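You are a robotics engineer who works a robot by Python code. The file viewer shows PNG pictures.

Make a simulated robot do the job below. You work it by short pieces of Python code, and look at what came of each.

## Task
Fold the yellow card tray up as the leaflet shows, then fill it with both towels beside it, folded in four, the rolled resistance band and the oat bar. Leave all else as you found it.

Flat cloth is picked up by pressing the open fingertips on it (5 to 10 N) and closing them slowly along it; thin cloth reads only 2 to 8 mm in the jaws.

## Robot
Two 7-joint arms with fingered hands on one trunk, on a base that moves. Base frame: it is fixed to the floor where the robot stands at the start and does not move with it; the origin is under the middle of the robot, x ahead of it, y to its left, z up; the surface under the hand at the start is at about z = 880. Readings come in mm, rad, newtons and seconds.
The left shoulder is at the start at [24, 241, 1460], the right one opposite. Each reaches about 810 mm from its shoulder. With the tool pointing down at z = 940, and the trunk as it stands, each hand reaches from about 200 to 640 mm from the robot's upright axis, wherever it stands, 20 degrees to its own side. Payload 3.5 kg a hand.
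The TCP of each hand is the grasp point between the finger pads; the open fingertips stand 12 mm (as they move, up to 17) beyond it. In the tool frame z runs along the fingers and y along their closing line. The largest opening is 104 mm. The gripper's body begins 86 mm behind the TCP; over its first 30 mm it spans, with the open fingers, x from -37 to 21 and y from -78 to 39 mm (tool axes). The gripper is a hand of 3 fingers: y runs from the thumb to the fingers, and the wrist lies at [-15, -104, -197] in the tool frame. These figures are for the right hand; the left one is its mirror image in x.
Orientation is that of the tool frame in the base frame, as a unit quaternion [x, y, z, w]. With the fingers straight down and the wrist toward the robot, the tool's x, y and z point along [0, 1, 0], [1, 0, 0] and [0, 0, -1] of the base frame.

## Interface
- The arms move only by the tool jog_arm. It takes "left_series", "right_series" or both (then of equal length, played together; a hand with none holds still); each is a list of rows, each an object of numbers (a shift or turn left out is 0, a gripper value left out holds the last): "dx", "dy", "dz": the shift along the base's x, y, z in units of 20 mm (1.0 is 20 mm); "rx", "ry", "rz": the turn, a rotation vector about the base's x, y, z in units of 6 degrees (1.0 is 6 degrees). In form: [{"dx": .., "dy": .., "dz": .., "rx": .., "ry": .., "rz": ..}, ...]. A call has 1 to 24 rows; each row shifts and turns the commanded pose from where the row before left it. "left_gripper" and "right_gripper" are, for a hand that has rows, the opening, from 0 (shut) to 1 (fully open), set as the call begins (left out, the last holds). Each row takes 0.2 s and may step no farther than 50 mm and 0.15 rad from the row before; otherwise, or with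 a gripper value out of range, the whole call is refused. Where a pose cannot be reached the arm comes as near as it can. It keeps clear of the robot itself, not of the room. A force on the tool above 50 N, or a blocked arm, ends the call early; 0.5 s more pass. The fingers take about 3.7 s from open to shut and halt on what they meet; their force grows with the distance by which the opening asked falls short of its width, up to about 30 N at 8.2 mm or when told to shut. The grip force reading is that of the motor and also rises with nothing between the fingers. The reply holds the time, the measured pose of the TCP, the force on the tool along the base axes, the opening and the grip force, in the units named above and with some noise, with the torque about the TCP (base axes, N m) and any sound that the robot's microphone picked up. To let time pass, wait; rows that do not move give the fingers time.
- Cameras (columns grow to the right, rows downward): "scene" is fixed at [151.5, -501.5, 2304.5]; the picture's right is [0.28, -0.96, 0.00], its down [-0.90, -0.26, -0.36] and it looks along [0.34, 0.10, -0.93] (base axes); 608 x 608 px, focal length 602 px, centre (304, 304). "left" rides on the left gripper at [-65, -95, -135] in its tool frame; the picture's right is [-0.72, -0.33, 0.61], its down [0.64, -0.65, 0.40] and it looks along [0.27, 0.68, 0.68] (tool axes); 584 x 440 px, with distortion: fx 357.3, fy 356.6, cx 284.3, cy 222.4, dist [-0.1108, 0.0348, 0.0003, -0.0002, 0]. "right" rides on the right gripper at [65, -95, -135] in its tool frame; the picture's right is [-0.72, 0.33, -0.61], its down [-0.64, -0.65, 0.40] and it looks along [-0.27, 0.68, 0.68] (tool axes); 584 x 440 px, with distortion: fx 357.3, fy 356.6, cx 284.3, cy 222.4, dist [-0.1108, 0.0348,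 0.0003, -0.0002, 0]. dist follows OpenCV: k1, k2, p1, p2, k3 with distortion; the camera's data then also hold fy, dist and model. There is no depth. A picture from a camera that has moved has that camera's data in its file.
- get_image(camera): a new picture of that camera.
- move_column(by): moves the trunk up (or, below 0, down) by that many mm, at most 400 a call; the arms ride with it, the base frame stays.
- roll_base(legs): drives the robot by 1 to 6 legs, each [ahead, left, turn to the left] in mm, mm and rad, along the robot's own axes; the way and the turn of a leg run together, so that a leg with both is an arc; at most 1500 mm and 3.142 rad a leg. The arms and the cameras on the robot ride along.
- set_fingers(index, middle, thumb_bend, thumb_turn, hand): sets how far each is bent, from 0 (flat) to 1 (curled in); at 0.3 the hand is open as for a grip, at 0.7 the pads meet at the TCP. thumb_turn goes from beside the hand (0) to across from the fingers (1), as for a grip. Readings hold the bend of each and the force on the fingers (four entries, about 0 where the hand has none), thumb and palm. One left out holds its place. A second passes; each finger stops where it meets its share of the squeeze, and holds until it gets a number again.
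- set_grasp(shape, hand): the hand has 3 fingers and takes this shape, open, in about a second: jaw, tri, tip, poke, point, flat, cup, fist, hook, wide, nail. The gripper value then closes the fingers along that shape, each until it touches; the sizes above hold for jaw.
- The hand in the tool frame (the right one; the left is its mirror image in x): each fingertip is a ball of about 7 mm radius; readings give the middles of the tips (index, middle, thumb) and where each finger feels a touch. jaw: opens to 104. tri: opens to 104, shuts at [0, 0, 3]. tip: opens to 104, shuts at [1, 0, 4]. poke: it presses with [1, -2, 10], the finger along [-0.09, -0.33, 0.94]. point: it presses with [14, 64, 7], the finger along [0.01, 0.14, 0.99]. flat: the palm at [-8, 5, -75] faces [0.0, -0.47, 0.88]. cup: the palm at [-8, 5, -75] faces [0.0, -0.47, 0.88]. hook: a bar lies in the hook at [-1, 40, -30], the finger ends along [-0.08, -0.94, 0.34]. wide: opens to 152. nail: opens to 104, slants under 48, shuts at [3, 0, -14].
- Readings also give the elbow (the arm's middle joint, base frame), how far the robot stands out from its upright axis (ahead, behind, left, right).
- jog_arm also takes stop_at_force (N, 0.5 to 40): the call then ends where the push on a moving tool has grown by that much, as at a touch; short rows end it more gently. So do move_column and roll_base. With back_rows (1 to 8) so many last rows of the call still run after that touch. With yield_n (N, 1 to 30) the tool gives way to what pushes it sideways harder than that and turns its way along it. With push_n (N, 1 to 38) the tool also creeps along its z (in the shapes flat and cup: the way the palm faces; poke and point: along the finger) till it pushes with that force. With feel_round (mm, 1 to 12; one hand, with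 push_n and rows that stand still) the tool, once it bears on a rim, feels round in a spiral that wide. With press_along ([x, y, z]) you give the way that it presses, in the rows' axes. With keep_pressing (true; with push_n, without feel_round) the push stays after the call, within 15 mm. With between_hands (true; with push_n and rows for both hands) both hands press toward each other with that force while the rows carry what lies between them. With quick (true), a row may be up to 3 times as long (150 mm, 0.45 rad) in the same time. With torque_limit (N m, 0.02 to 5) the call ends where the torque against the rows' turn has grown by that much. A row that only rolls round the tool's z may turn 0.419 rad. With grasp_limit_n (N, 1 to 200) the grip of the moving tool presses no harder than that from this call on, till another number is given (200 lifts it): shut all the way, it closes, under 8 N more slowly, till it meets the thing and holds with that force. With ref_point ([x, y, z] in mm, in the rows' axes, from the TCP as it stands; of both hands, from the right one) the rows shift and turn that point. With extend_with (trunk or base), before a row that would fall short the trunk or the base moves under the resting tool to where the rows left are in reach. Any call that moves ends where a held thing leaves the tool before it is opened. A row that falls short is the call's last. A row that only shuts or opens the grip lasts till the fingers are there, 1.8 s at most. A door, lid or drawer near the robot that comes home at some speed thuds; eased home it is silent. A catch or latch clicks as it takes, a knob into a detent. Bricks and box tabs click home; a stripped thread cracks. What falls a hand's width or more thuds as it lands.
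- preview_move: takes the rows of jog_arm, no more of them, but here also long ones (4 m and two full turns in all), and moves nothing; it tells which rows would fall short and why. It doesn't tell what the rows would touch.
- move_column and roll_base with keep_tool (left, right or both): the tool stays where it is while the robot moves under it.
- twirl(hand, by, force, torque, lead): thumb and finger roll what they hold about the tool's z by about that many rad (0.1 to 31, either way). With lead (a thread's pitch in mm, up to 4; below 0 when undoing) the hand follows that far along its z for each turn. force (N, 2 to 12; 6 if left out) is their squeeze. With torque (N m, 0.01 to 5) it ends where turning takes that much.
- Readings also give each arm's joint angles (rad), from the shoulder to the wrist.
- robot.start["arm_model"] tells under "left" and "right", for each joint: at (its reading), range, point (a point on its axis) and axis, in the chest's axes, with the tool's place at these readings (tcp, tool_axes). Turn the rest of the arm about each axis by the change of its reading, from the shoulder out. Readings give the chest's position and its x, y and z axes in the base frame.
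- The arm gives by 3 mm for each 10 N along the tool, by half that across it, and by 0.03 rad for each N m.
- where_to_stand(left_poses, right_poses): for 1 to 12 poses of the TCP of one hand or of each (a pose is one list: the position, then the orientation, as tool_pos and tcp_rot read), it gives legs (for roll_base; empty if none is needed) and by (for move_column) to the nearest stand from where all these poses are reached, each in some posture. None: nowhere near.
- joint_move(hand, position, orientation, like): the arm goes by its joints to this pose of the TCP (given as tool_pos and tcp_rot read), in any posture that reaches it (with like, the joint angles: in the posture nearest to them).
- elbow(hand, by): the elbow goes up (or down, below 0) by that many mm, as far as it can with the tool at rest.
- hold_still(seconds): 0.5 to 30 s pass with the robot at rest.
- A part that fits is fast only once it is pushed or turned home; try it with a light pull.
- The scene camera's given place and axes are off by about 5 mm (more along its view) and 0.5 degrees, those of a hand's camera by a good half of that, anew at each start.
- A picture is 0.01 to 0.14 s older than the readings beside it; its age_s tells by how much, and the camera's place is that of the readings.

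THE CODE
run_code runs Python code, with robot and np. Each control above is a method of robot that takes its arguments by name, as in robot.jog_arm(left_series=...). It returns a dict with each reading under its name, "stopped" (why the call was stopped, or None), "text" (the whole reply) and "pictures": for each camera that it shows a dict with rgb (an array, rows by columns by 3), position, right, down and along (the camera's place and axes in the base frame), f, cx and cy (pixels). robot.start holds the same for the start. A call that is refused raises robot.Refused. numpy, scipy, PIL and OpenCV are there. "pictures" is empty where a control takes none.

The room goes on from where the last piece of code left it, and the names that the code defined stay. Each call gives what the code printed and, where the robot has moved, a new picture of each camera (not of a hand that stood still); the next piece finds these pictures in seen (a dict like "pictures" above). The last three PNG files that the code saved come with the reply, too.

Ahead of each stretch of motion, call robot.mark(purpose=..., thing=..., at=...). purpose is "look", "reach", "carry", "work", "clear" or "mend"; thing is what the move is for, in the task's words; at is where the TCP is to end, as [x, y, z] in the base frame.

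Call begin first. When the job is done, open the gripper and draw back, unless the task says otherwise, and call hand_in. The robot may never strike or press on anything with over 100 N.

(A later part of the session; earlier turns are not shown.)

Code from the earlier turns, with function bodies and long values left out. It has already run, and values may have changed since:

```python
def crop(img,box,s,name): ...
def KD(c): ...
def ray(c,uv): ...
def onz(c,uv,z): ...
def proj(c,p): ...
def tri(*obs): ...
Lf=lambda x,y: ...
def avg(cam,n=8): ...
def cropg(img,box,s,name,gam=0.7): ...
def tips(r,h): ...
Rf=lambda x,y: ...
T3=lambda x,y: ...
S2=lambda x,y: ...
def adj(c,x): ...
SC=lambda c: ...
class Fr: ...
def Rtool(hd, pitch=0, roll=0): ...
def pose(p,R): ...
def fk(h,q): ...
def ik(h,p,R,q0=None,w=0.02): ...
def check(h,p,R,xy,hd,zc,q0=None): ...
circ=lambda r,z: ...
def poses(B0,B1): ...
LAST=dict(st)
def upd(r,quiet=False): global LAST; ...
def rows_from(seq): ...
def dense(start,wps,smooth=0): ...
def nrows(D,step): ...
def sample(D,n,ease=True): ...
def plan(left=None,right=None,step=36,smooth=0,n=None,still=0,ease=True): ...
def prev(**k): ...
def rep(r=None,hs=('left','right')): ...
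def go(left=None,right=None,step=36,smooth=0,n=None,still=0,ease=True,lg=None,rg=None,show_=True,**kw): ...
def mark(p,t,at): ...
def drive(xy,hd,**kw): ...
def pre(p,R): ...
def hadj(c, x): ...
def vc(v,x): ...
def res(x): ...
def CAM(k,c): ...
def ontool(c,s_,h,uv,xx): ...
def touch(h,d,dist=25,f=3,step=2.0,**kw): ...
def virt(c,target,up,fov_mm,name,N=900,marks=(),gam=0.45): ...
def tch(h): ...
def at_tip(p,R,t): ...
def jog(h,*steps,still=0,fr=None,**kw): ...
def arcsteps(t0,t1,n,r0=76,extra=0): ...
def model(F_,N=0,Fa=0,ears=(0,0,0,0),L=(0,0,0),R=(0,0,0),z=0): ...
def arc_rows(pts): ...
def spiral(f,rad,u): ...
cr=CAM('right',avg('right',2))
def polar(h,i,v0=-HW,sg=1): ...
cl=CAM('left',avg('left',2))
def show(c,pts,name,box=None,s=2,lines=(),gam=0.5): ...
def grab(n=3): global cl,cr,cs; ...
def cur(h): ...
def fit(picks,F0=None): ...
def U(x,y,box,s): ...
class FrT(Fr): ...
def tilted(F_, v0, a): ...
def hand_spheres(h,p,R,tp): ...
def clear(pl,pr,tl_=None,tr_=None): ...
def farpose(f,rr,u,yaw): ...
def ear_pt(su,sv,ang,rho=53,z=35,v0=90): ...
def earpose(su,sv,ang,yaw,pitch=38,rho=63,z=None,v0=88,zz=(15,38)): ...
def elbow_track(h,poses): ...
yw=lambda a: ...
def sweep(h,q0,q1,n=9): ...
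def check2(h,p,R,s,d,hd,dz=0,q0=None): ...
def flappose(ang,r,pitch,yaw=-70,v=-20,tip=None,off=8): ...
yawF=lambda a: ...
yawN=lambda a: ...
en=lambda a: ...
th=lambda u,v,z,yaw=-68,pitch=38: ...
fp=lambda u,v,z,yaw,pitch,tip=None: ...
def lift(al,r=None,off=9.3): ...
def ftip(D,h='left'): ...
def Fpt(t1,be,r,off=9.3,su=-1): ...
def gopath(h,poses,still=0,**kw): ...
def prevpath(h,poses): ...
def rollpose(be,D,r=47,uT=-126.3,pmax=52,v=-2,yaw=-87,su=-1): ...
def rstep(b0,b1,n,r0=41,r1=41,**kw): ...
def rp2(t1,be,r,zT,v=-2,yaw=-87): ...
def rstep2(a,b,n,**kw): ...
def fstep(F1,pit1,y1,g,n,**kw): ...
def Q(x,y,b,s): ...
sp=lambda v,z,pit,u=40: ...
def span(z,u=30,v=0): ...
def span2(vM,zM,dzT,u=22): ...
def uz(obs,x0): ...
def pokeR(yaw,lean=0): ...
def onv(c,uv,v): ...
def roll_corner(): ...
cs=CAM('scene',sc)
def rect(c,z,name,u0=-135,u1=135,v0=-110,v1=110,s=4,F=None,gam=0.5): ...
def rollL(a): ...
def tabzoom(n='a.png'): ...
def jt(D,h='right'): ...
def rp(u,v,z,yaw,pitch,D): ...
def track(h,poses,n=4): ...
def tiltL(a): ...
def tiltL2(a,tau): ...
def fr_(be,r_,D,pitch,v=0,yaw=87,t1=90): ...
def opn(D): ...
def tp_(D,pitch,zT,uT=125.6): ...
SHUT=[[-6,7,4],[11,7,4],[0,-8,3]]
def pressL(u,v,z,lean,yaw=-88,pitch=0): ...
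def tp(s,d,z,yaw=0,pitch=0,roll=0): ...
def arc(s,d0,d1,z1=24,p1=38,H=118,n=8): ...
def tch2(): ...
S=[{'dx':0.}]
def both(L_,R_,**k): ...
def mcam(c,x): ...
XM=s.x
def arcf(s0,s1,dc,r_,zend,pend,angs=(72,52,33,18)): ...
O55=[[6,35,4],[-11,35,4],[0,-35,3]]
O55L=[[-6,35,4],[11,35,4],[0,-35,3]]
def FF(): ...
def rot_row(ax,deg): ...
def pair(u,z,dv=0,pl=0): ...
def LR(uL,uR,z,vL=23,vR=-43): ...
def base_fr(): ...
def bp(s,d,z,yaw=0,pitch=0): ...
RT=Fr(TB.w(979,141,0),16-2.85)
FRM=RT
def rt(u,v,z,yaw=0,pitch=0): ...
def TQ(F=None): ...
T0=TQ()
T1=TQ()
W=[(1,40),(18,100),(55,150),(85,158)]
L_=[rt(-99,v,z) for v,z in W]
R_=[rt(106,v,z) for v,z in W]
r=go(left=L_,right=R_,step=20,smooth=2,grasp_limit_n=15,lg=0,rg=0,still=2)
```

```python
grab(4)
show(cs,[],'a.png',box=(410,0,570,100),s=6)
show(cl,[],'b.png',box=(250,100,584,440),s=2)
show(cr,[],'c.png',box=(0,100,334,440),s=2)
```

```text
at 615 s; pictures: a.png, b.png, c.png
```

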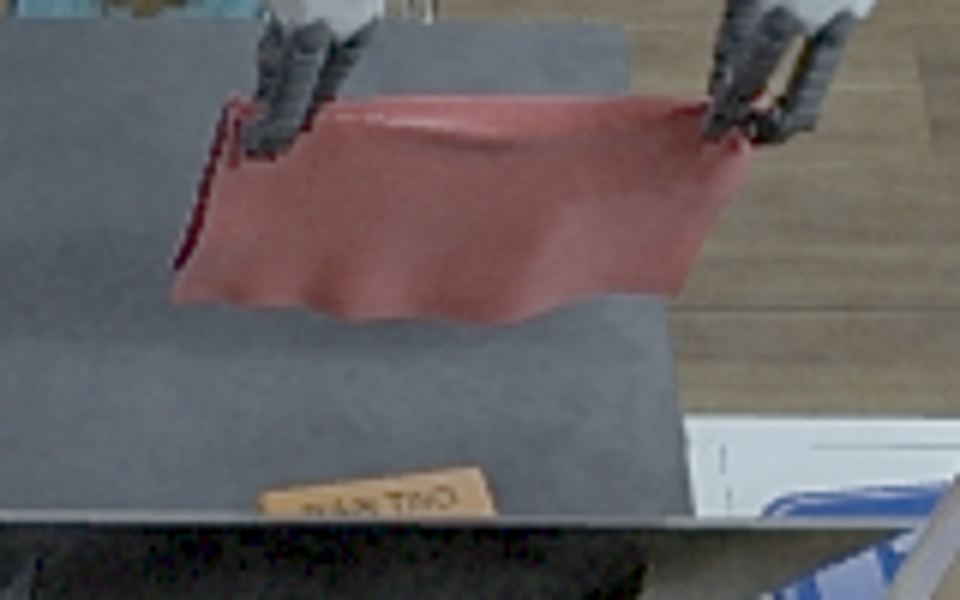

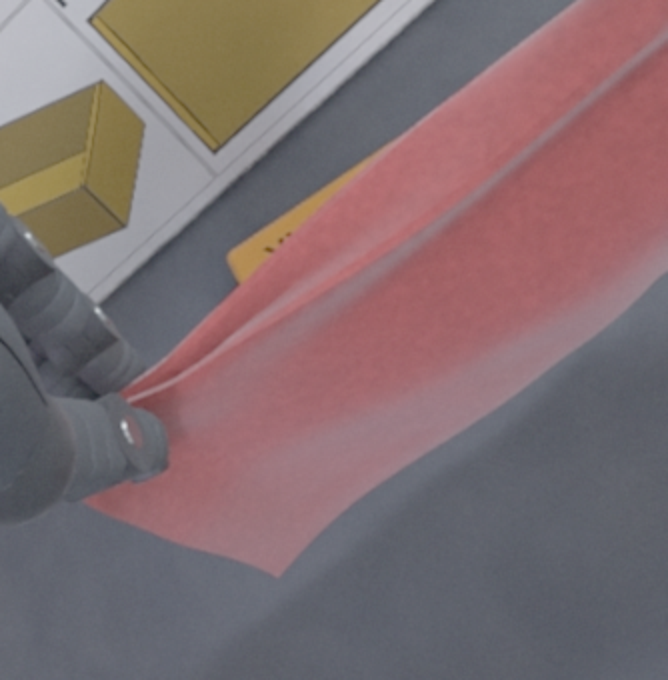

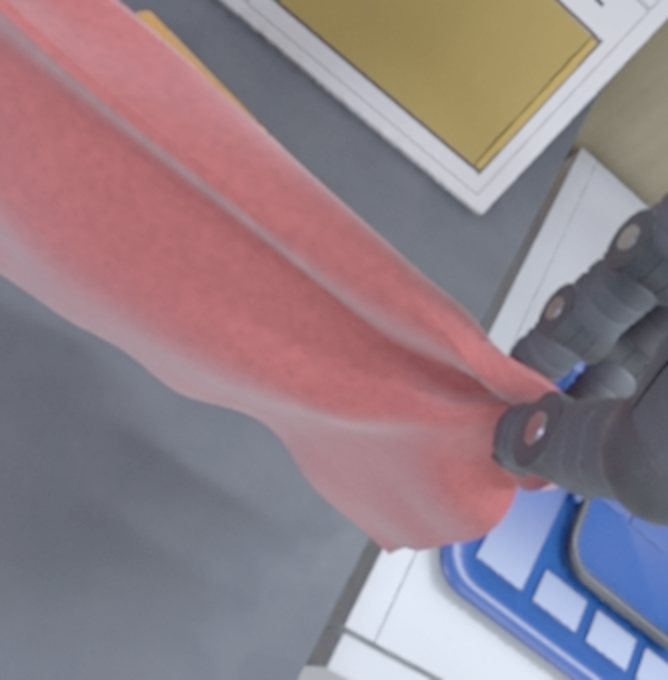

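```python
cm=mcam(cs,XM)
ba=(410,0,570,100)
P,e=tri((cl,Q(279,576,(250,100),2)),(cm,Q(176,270,ba,6))); print('near left',RT.l(P),e)
def onv(c,uv,v,F=None):
    F=F or RT
    a=F.l(onz(c,uv,F.w(0,0,0)[2])); b=F.l(np.array(c['position'])); t=(v-a[1])/(b[1]-a[1]); return a+t*(b-a)
for nm,c,uv in (('farL',cm,Q(175,303,ba,6)),('farR',cm,Q(680,297,ba,6)),('farM',cm,Q(430,320,ba,6)),('nearR',cr,Q(389,549,(0,100),2))):
    print(nm,[onv(c,uv,v).round(0) for v in (70,84,98)])
```

```text
near left [-121.73   58.66   43.46] [2.5 2.5]
farL [array([-119.,   70.,   32.]), array([-123.,   84.,   47.]), array([-128.,   98.,   61.])]
farR [array([130.,  70.,  31.]), array([122.,  84.,  45.]), array([115.,  98.,  60.])]
farM [array([10., 70., 18.]), array([ 4., 84., 33.]), array([-2., 98., 48.])]
nearR [array([135.,  70.,  26.]), array([151.,  84., -20.]), array([168.,  98., -65.])]
at 615 s; pictures: none, as the robot has not moved
```

```python
W=[(86,132,10),(70,119,16),(35,109,22),(5,93,26),(-20,68,29),(-40,42,30),(-54,25,30)]
L_=[rt(-98,v,z,0,p) for v,z,p in W]; R_=[rt(105,v,z,0,p) for v,z,p in W]
prev(left=L_,right=R_,step=14,smooth=1)
```

```text
preview 22 every row is in reach
left fingertips at the last pose, as now bent (base frame): [[656.0, -779.0, 904.0], [653.0, -767.0, 904.0], [640.0, -779.0, 895.0]]
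right fingertips at the last pose, as now bent (base frame): [[701.0, -969.0, 905.0], [704.0, -986.0, 904.0], [687.0, -978.0, 896.0]]
at 615 s; pictures: scene
```

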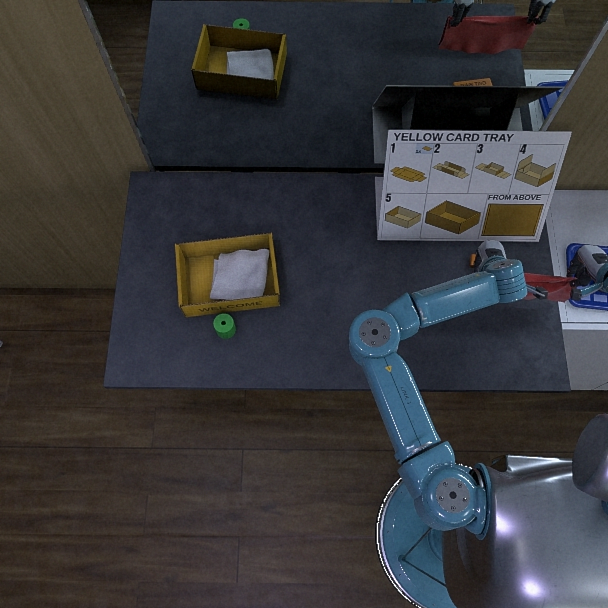

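```python
mark('work','red towel, first fold',RT.w(0,-54,25))
r=go(left=L_,right=R_,step=14,smooth=1,still=1)
```

```text
> left joints allow a turn about the tool's z of: [1.745, -1.222]
  > right joints allow a turn about the tool's z of: [1.396, -1.92]
left t 620.1 pos [-98.15 -53.46  24.6 ] F [0.58 0.28 0.3 ] gap 0.0 grip 15.3 ff [0.0, 0.0, 0.1, 0.0, 0.1, 0.0] elb [592.7  -28.16 217.  ]
right t 620.1 pos [105.01 -52.45  24.9 ] F [0.59 1.2  1.7 ] gap 0.0 grip 15.3 ff [0.0, 0.1, 0.0, 0.1, 0.0, 0.0] elb [1364.02 -131.78  166.  ]
at 620 s; pictures: scene, right, left
```

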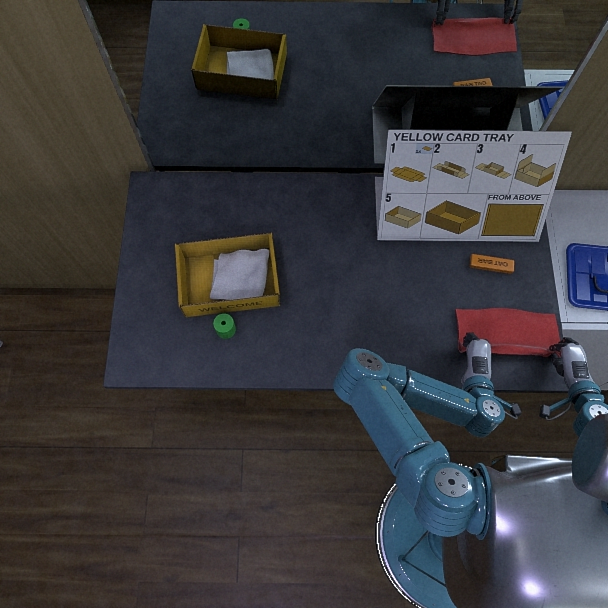

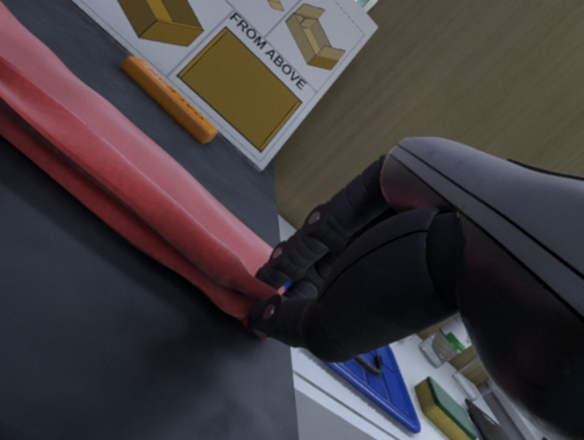

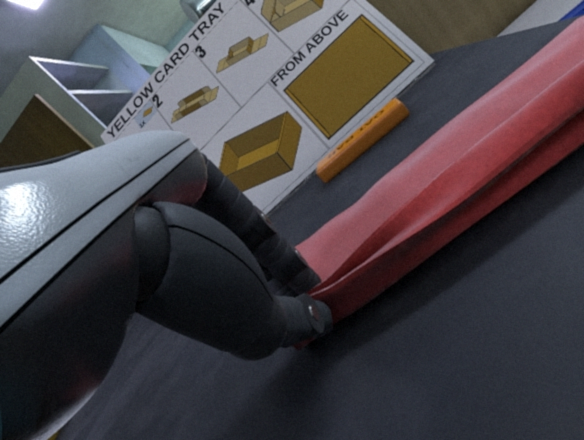

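```python
mark('clear','red towel',RT.w(0,-80,80))
r=go(left=[rt(-98,-58,29,0,30)],right=[rt(105,-58,29,0,30)],n=5,lg=55/152,rg=55/104,ease=False,show_=False)
r=go(left=[rt(-98,-72,45,0,28),rt(-100,-80,90,0,18)],right=[rt(105,-72,45,0,28),rt(105,-80,90,0,18)],step=14,smooth=1)
grab(3); rect(cs,4,'a.png',-180,180,-150,170,s=3,F=RT); rect(mcam(cs,XM),4,'b.png',-180,180,-150,170,s=3,F=RT);
```

```text
> left joints allow a turn about the tool's z of: [1.571, -0.175]
  > right joints allow a turn about the tool's z of: [0.698, -5.76]
left t 623.5 pos [-99.92 -79.95  89.8 ] F [-0.29  0.07  0.1 ] gap 54.6 grip 0.0 ff [0.1, 0.1, 0.0, 0.1, 0.0, 0.0] elb [583.64 -16.2  253.  ]
right t 623.5 pos [104.66 -79.89  90.4 ] F [0.94 0.5  0.6 ] gap 54.3 grip 0.0 ff [0.0, 0.0, 0.0, 0.0, 0.0, 0.0] elb [1360.47 -107.87  187.  ]
at 623 s; pictures: scene, right, left, a.png, b.png
```

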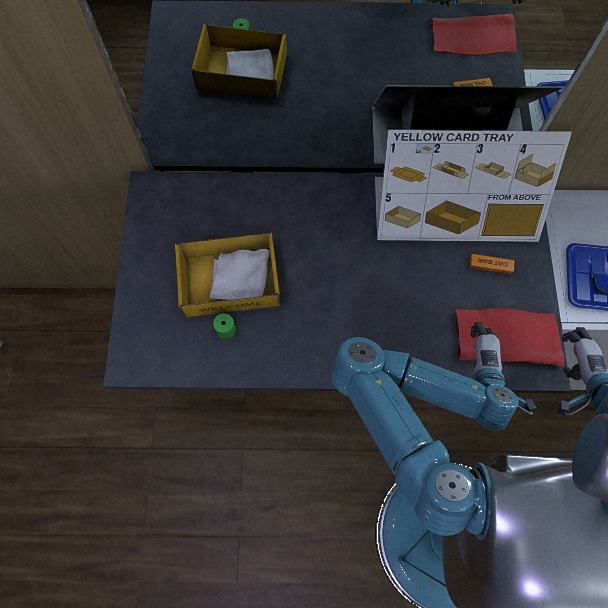

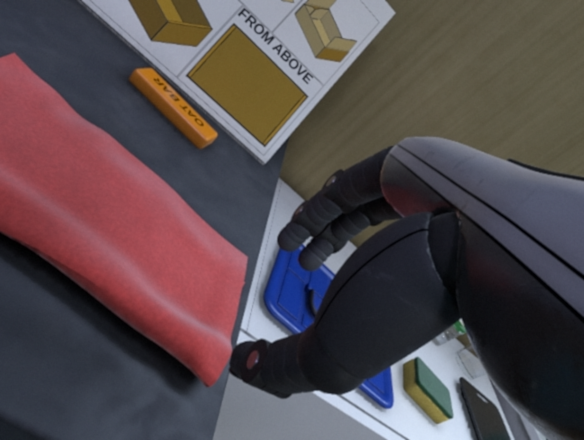

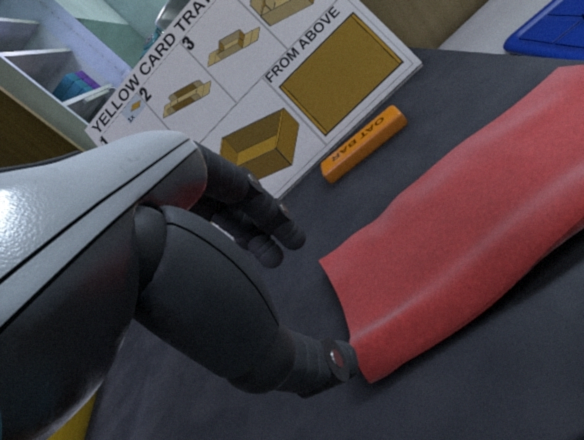

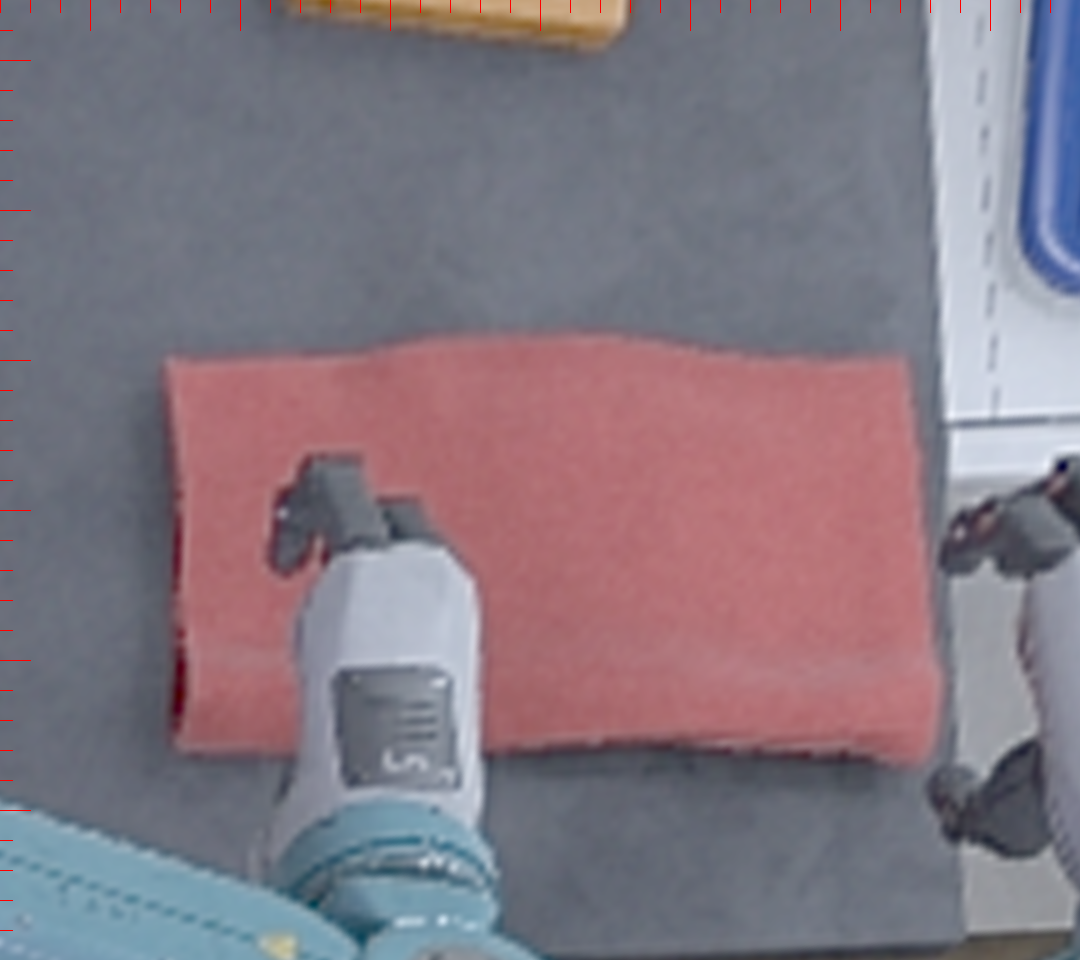

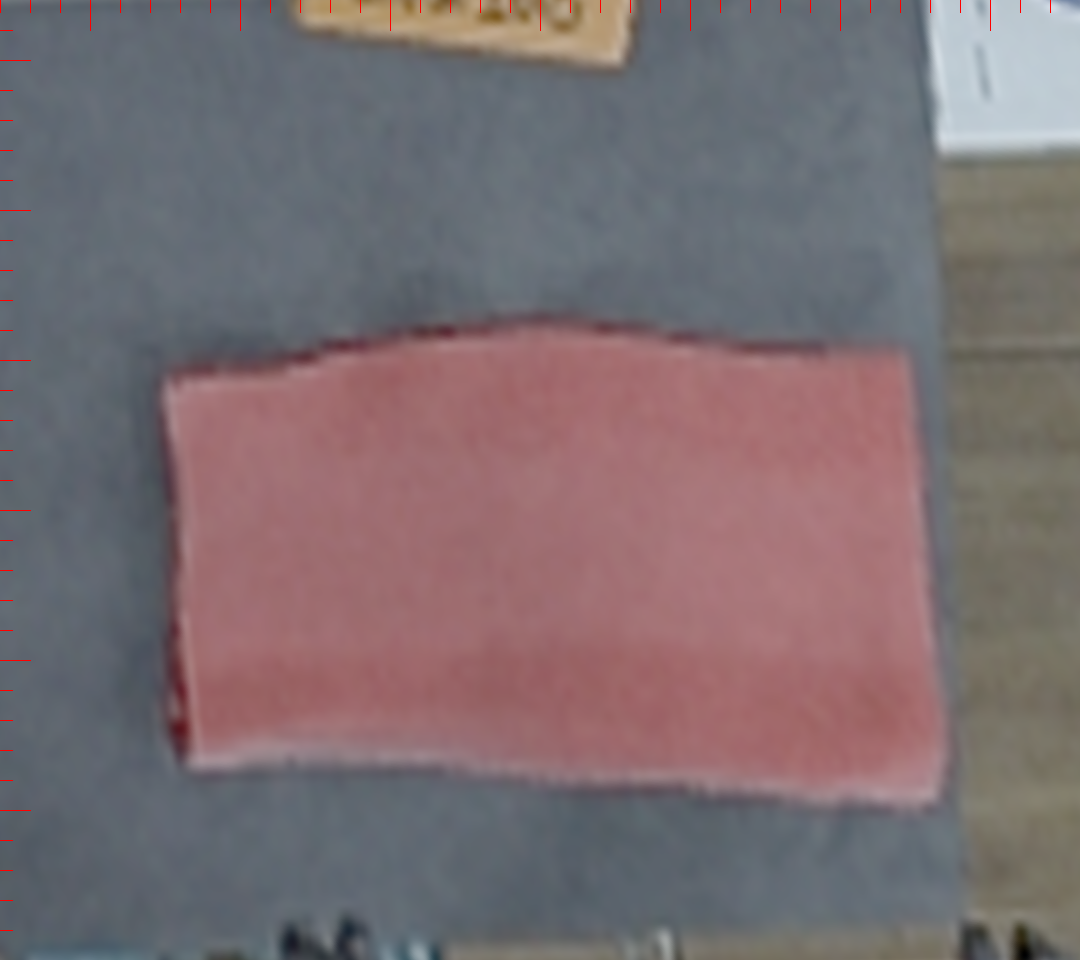

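```python
a=rect(cl,5,'a.png',-160,160,-120,100,s=3,F=RT); b=rect(cr,5,'b.png',-160,160,-120,100,s=3,F=RT)
print(O55L,O55,SHUT)
for h in('left','right'): print(h,LAST[h+'_joint angles'],tips(LAST,h))
print(LAST['robot x, y, heading'],LAST['chest position'],LAST['trunk travel left (down, up)'])
```

```text
[[-6, 35, 4], [11, 35, 4], [0, -35, 3]] [[6, 35, 4], [-11, 35, 4], [0, -35, 3]] [[-6, 7, 4], [11, 7, 4], [0, -8, 3]]
left [1.292, 0.599, -1.731, 2.463, 0.136, -1.845, 1.744] [[ 659.36 -781.89  978.86]
 [ 657.19 -764.95  978.91]
 [ 593.37 -791.27  957.68]]
right [0.953, 0.625, -1.395, 2.466, -0.007, -1.822, 1.421] [[ 703.22 -969.01  978.55]
 [ 707.76 -985.81  979.37]
 [ 640.87 -990.35  958.37]]
[252.7, -966.3, 0.217] [291.8, -961.1, 1239.7] [-334.0, 420.0]
at 623 s; pictures: a.png, b.png
```

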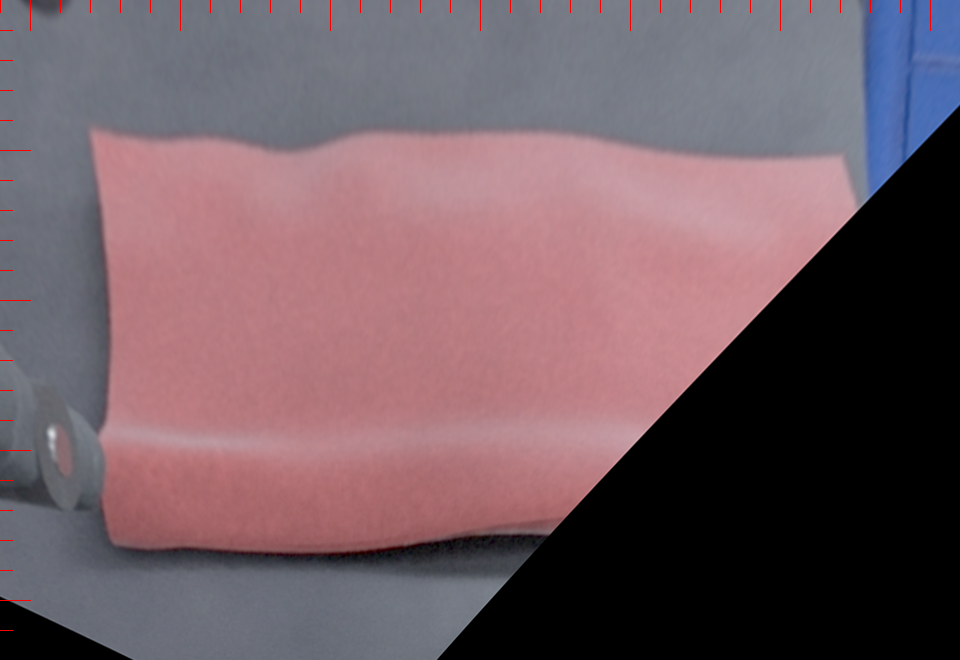

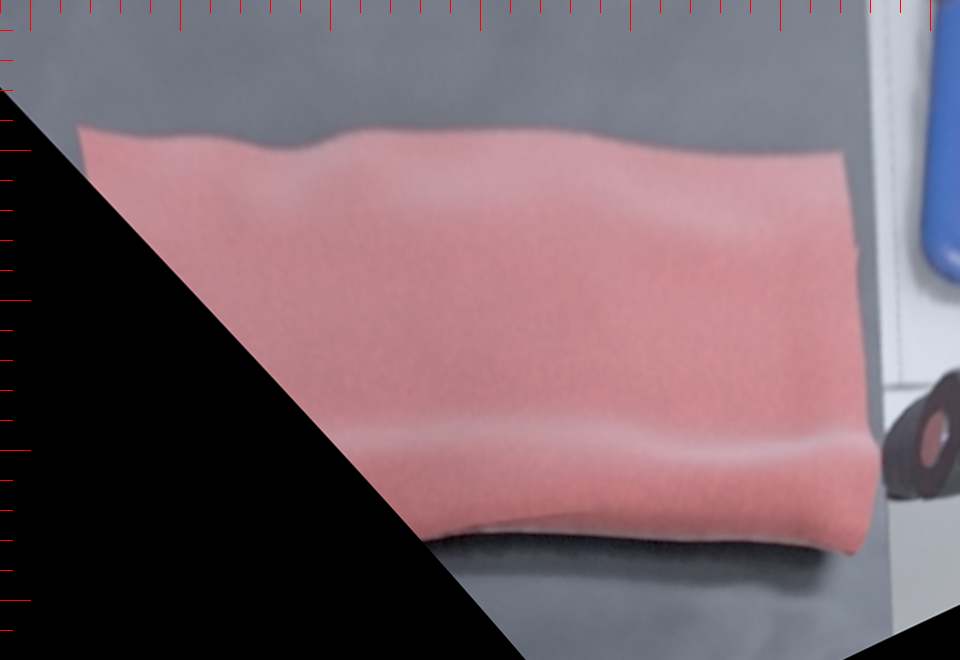

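```python
L_=[rt(-62,-25,85,-50,6),rt(-10,3,60,-86,0),rt(-2,6,32,-90,0)]
R_=[rt(66,-72,85,50,6),rt(9,-62,60,86,0),rt(0.5,-61,32,90,0)]
prev(left=L_,right=R_,step=30,smooth=2)
pl=plan(left=L_,right=R_,step=30,smooth=2); n=len(pl['left_series'])
SL=sample(dense(cur('left'),L_,2),n,True); SR=sample(dense(cur('right'),R_,2),n,True)
print([clear(a,b,O55L,O55)[0] for a,b in zip(SL,SR)])
```

```text
preview 20 every row is in reach
left fingertips at the last pose, as now bent (base frame): [[733.0, -894.0, 909.0], [750.0, -891.0, 909.0], [723.0, -825.0, 910.0]]
right fingertips at the last pose, as now bent (base frame): [[654.0, -844.0, 910.0], [670.0, -840.0, 910.0], [675.0, -910.0, 911.0]]
[np.float64(31.3), np.float64(37.8), np.float64(51.4), np.float64(65.4), np.float64(79.6), np.float64(94.0), np.float64(102.8), np.float64(91.2), np.float64(80.4), np.float64(70.5), np.float64(61.9), np.float64(54.5), np.float64(40.0), np.float64(26.3), np.float64(18.8), np.float64(18.9), np.float64(17.6), np.float64(12.8), np.float64(12.1), np.float64(9.4), np.float64(9.8)]
at 623 s; pictures: scene
```

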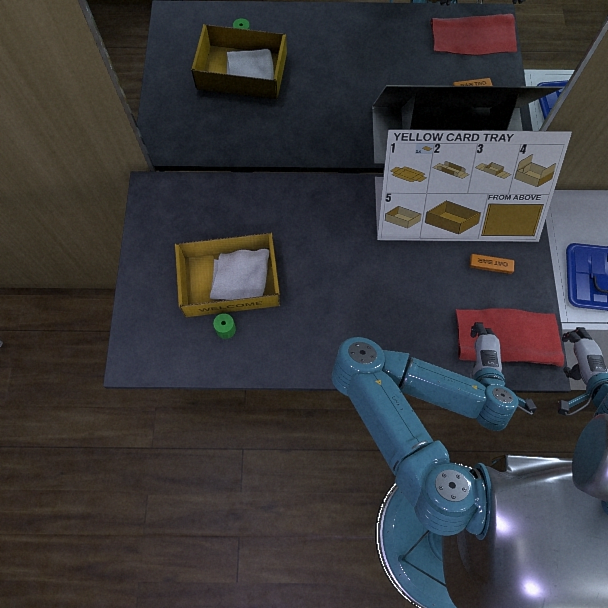

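```python
mark('reach','red towel, second fold',RT.w(0,-28,14))
r=go(left=L_,right=R_,step=30,smooth=2,still=2); print(TQ())
for h in('left','right'): print(h,LAST[h+'_joint angles'],RT.l(tips(LAST,h)))
```

```text
> left joints allow a turn about the tool's z of: [1.047, -0.175]
  > right joints allow a turn about the tool's z of: [2.793, -1.396]
left t 628.1 pos [-1.42  5.38 31.6 ] F [0.12 0.07 0.6 ] gap 54.6 grip 0.2 ff [0.0, 0.0, 0.0, 0.1, 0.0, 0.1] elb [648.1   23.57 311.  ]
right t 628.1 pos [  0.02 -60.07  31.4 ] F [ 0.07 -0.12  1.  ] gap 54.3 grip 0.1 ff [0.0, 0.1, 0.0, 0.0, 0.0, 0.1] elb [1326.33  -41.91  260.  ]
{'left': array([-0.02,  0.04,  0.  ]), 'right': array([ 0.04, -0.06, -0.02])}
left [1.541, 0.375, -1.796, 1.405, 1.927, -0.747, -0.745] [[ 32.49  -0.4   27.62]
 [ 34.03  16.61  27.19]
 [-37.23   4.98  28.75]]
right [1.321, 0.483, -1.531, 1.71, 1.506, -0.892, -0.45] [[-33.69 -66.32  26.83]
 [-34.47 -48.92  27.5 ]
 [ 34.92 -59.89  28.05]]
at 628 s; pictures: scene, right, left
```

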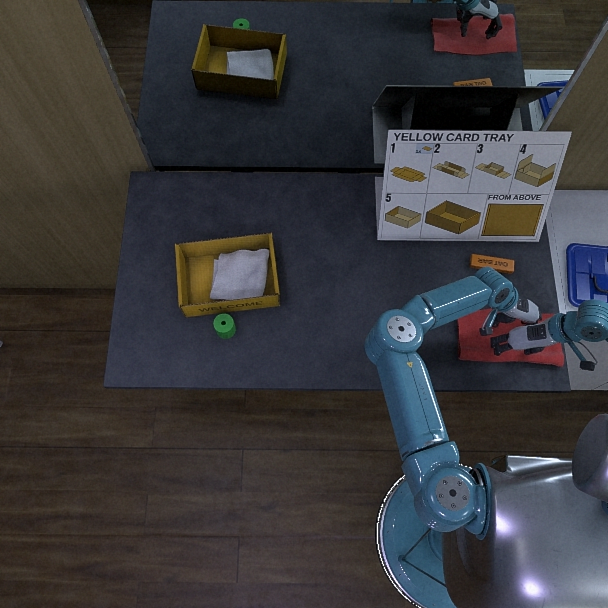

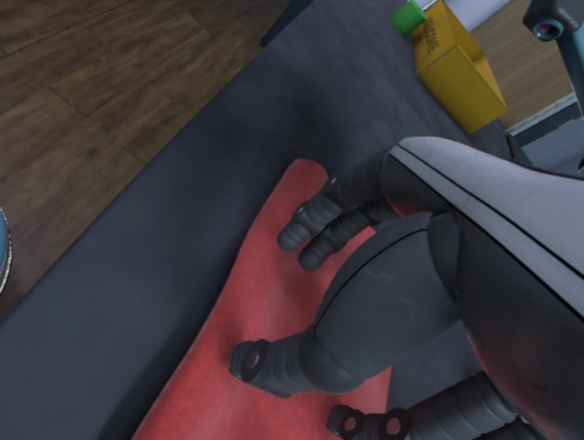

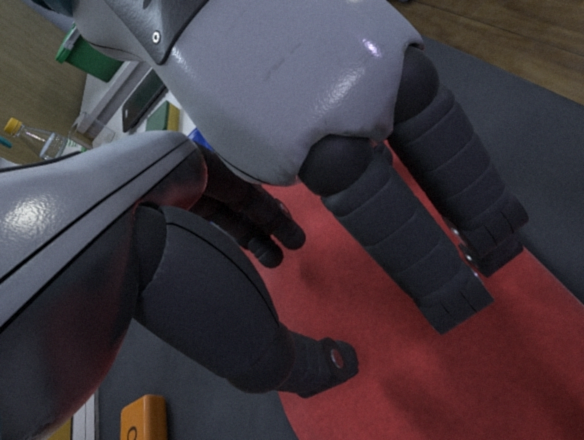

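```python
T0=TQ()
r=go(left=[rt(-2,6,18,-90,0.8)],right=[rt(0.5,-61,18.5,90,0.5)],n=3,show_=False)
r=upd(robot.jog_arm(left_series=S*8,right_series=S*8,push_n=8,keep_pressing=True)); rep(r); print(TQ(),T0)
for h in('left','right'): print(h,RT.l(tips(LAST,h)))
```

```text
> left joints allow a turn about the tool's z of: [1.047, -0.175]
  > right joints allow a turn about the tool's z of: [2.793, -1.396]
left t 631.3 pos [-1.56  6.54 13.9 ] F [-2.05 -0.86  7.9 ] gap 54.6 grip 0.0 ff [0.0, 0.0, 0.0, 0.0, 0.0, 0.1] elb [649.5   21.19 295.  ]
right t 631.3 pos [  0.23 -60.94  14.4 ] F [1.22 0.84 5.9 ] gap 54.9 grip 0.1 ff [0.0, 0.0, 0.0, 0.0, 0.0, 0.0] elb [1325.23  -45.75  249.  ]
{'left': array([-0.03,  0.01,  0.01]), 'right': array([ 0.02,  0.01, -0.02])} {'left': array([-0.02,  0.04,  0.  ]), 'right': array([ 0.04, -0.06, -0.02])}
left [[ 32.37   0.54  10.47]
 [ 33.12  17.84  10.82]
 [-37.32   6.36  10.49]]
right [[-34.73 -66.51  10.57]
 [-34.26 -48.92  12.36]
 [ 35.09 -60.83  10.7 ]]
at 631 s; pictures: scene, right, left
```

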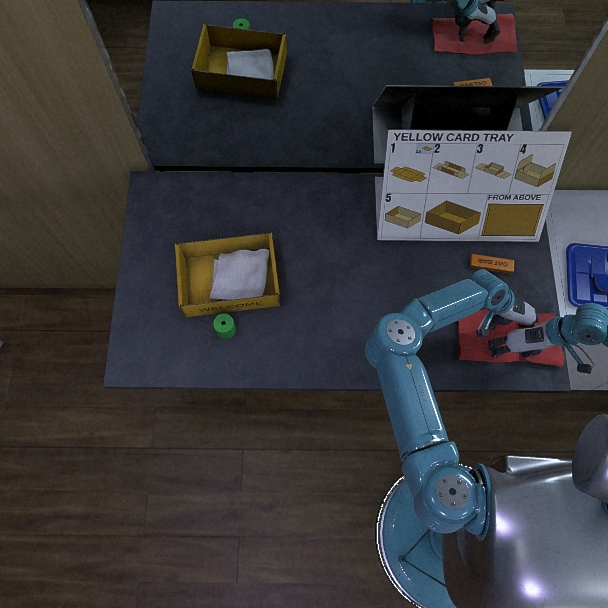

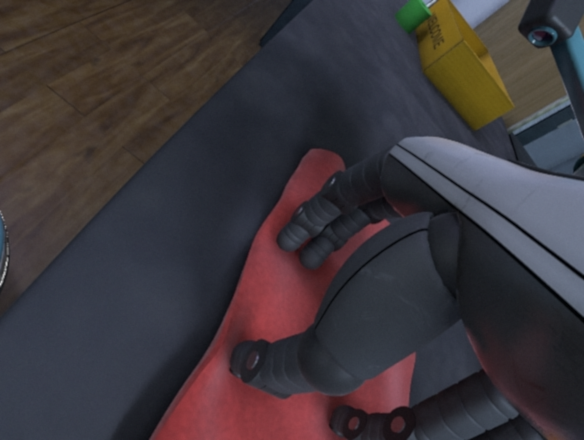

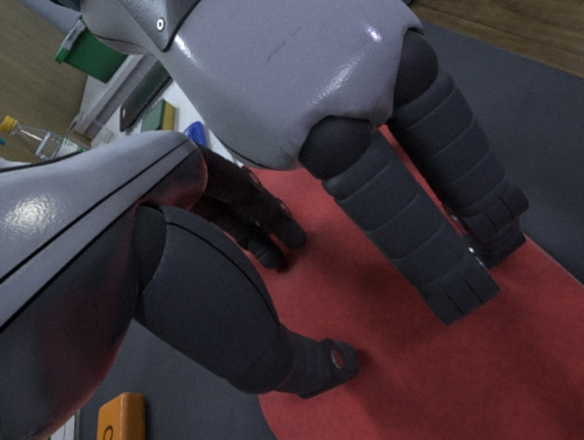

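```python
mark('work','red towel, second fold',RT.w(0,-28,14))
w=RT.v*0.45/6
r=upd(robot.jog_arm(left_series=S*6,right_series=[dict(rx=float(w[0]),ry=float(w[1]),rz=float(w[2]))]+S*5,push_n=8,keep_pressing=True)); rep(r); T=TQ(); print(T)
dR=T['right'][1]-T0['right'][1]; dL=T['left'][1]-T0['left'][1]; print(dL,dR)
if abs(dR)<0.09 and abs(dL)<0.09:
    r=upd(robot.jog_arm(left_series=S*18,right_series=S*18,push_n=8,left_gripper=0,right_gripper=0,grasp_limit_n=7.5)); rep(r); print(TQ())
```

```text
> left joints allow a turn about the tool's z of: [1.047, -0.175]
  > right joints allow a turn about the tool's z of: [2.793, -1.396]
left t 633.0 pos [-1.59  6.44 13.8 ] F [-2.68 -0.91  8.3 ] gap 55.2 grip 0.0 ff [0.1, 0.0, 0.0, 0.1, 0.1, 0.0] elb [650.44  20.82 295.  ]
right t 633.0 pos [ -0.3  -61.02  14.5 ] F [1.21 0.33 7.4 ] gap 55.2 grip 0.0 ff [0.0, 0.1, 0.0, 0.0, 0.0, 0.0] elb [1324.95  -46.72  248.  ]
{'left': array([-0.03, -0.04,  0.01]), 'right': array([ 0.05, -0.06, -0.03])}
-0.08017723622305262 -0.0022750117539977605
  > left joints allow a turn about the tool's z of: [1.047, -0.175]
  > right joints allow a turn about the tool's z of: [2.793, -1.396]
left t 639.3 pos [-0.63  5.71 14.7 ] F [ 0.11 -2.59  8.1 ] gap 1.4 grip 7.6 ff [0.0, 0.1, 0.1, 0.1, 0.1, 0.1] elb [650.44  20.82 295.  ]
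right t 639.3 pos [ -0.47 -60.88  15.1 ] F [-0.15  1.99  8.3 ] gap 3.6 grip 7.1 ff [0.0, 0.0, 0.0, 0.0, 0.0, 0.0] elb [1325.91  -46.99  248.  ]
{'left': array([-0.04,  0.07, -0.01]), 'right': array([ 0.07, -0.06, -0.01])}
at 639 s; pictures: scene, right, left
```

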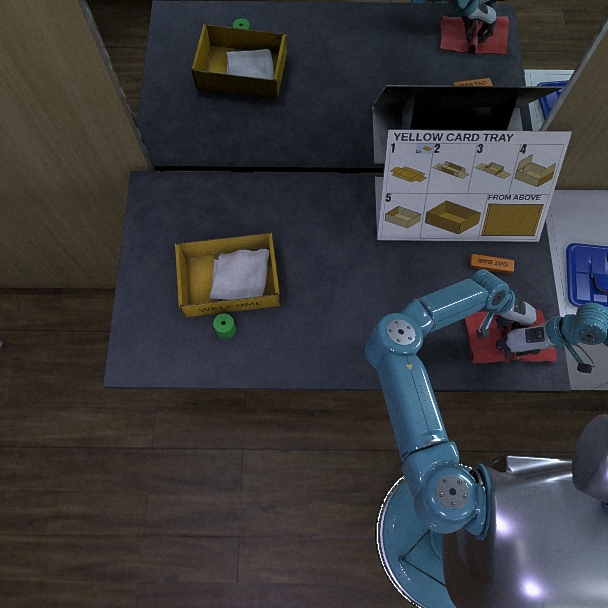

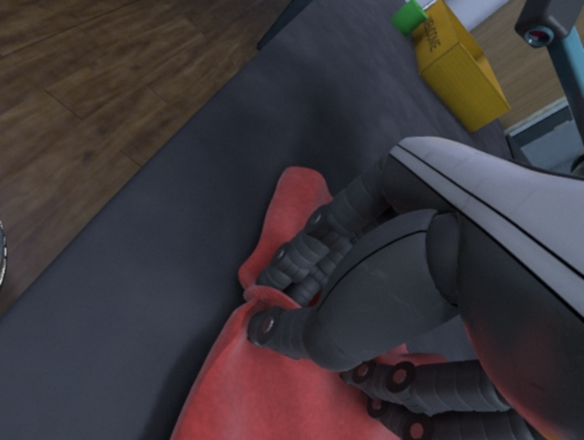

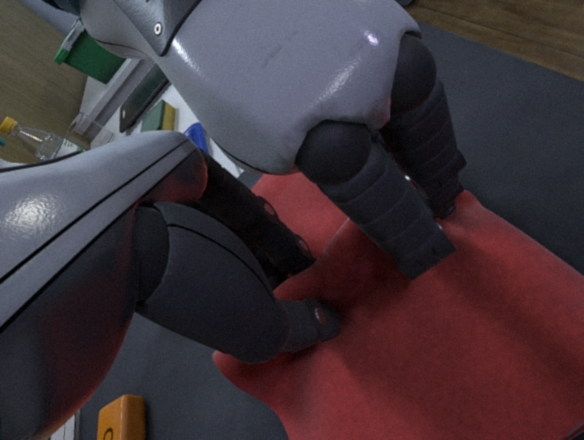

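```python
grab(4); rect(cs,5,'a.png',-150,150,-120,100,s=3,F=RT); rect(mcam(cs,XM),5,'b.png',-150,150,-120,100,s=3,F=RT); show(cl,[],'c.png',box=(170,150,584,440),s=2)
```

```text
at 639 s; pictures: a.png, b.png, c.png
```

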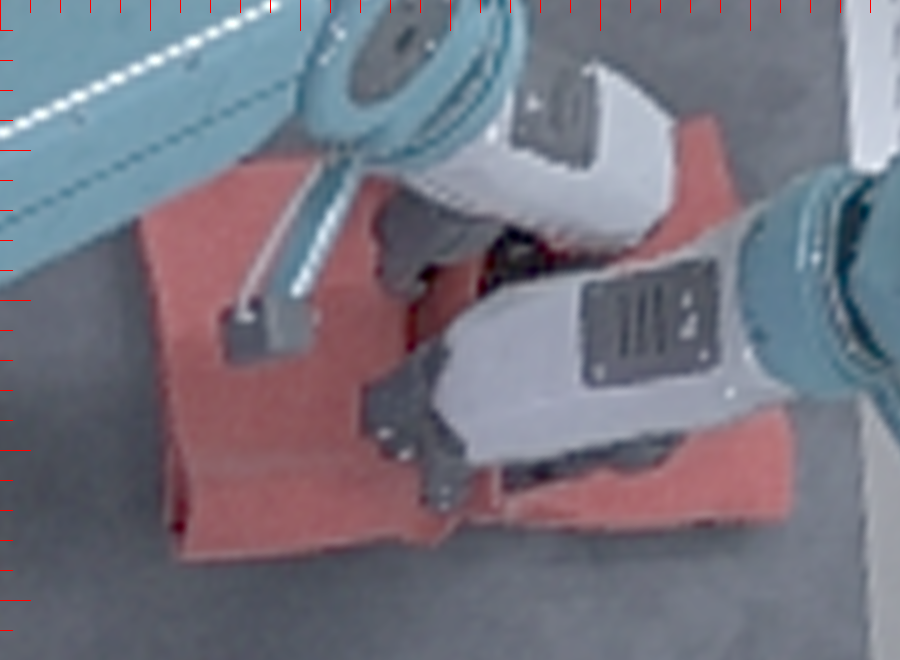

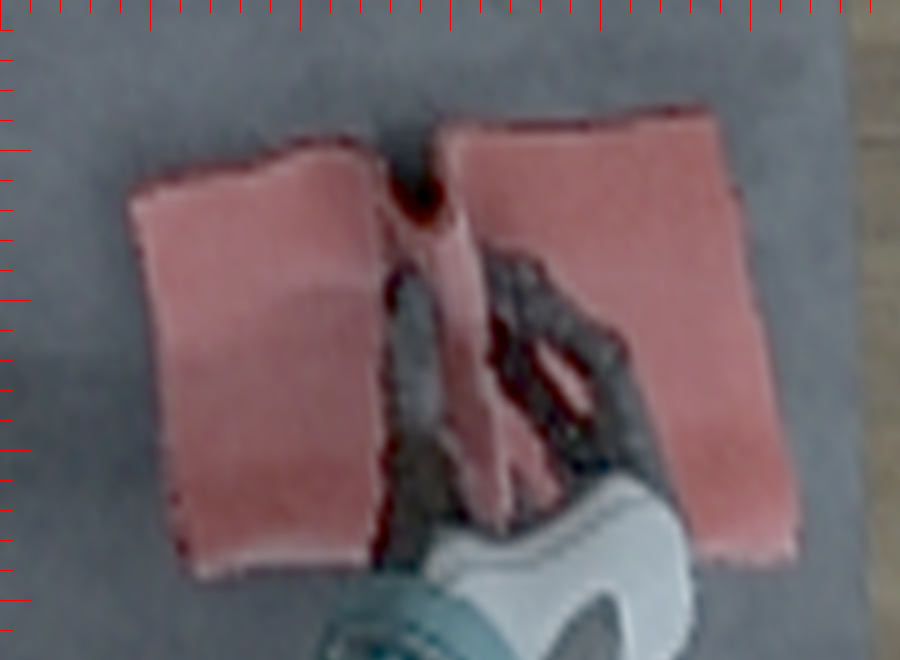

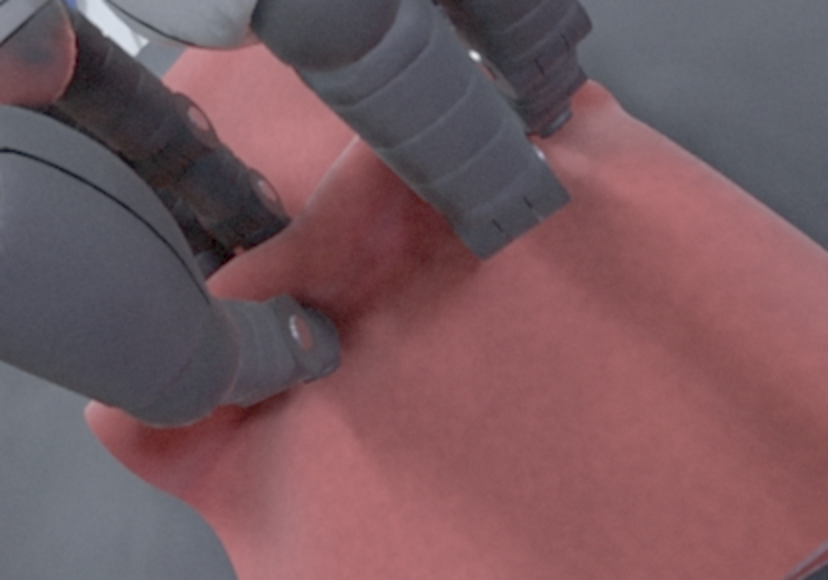

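```python
mark('mend','red towel, second fold',RT.w(0,-28,14))
r=upd(robot.jog_arm(left_series=S*12,right_series=S*12,push_n=6,left_gripper=55/152,right_gripper=55/104,keep_pressing=True)); rep(r); print(TQ())
grab(4); rect(cs,5,'a.png',-150,150,-120,100,s=3,F=RT); rect(mcam(cs,XM),5,'b.png',-150,150,-120,100,s=3,F=RT)
for h in('left','right'): print(h,RT.l(tips(LAST,h)))
```

```text
> left joints allow a turn about the tool's z of: [1.047, -0.175]
  > right joints allow a turn about the tool's z of: [2.793, -1.396]
left t 642.9 pos [-0.6   6.73 14.2 ] F [ 1.25 -0.81  5.8 ] gap 42.8 grip 0.7 ff [0.0, 0.0, 0.1, 0.1, 0.1, 0.1] elb [650.44  20.82 295.  ]
right t 642.9 pos [ -0.51 -61.48  14.7 ] F [-1.32  0.93  4.9 ] gap 43.4 grip 0.7 ff [0.0, 0.1, 0.0, 0.0, 0.0, 0.1] elb [1325.91  -46.99  248.  ]
{'left': array([-0.  ,  0.03, -0.01]), 'right': array([-0.  , -0.05,  0.  ])}
left [[ 30.35   0.94  10.79]
 [ 29.6   18.34  10.72]
 [-27.55   6.42  10.96]]
right [[-30.21 -67.6   11.47]
 [-32.25 -50.59  11.79]
 [ 25.25 -61.67  12.53]]
at 643 s; pictures: scene, right, left, a.png, b.png
```

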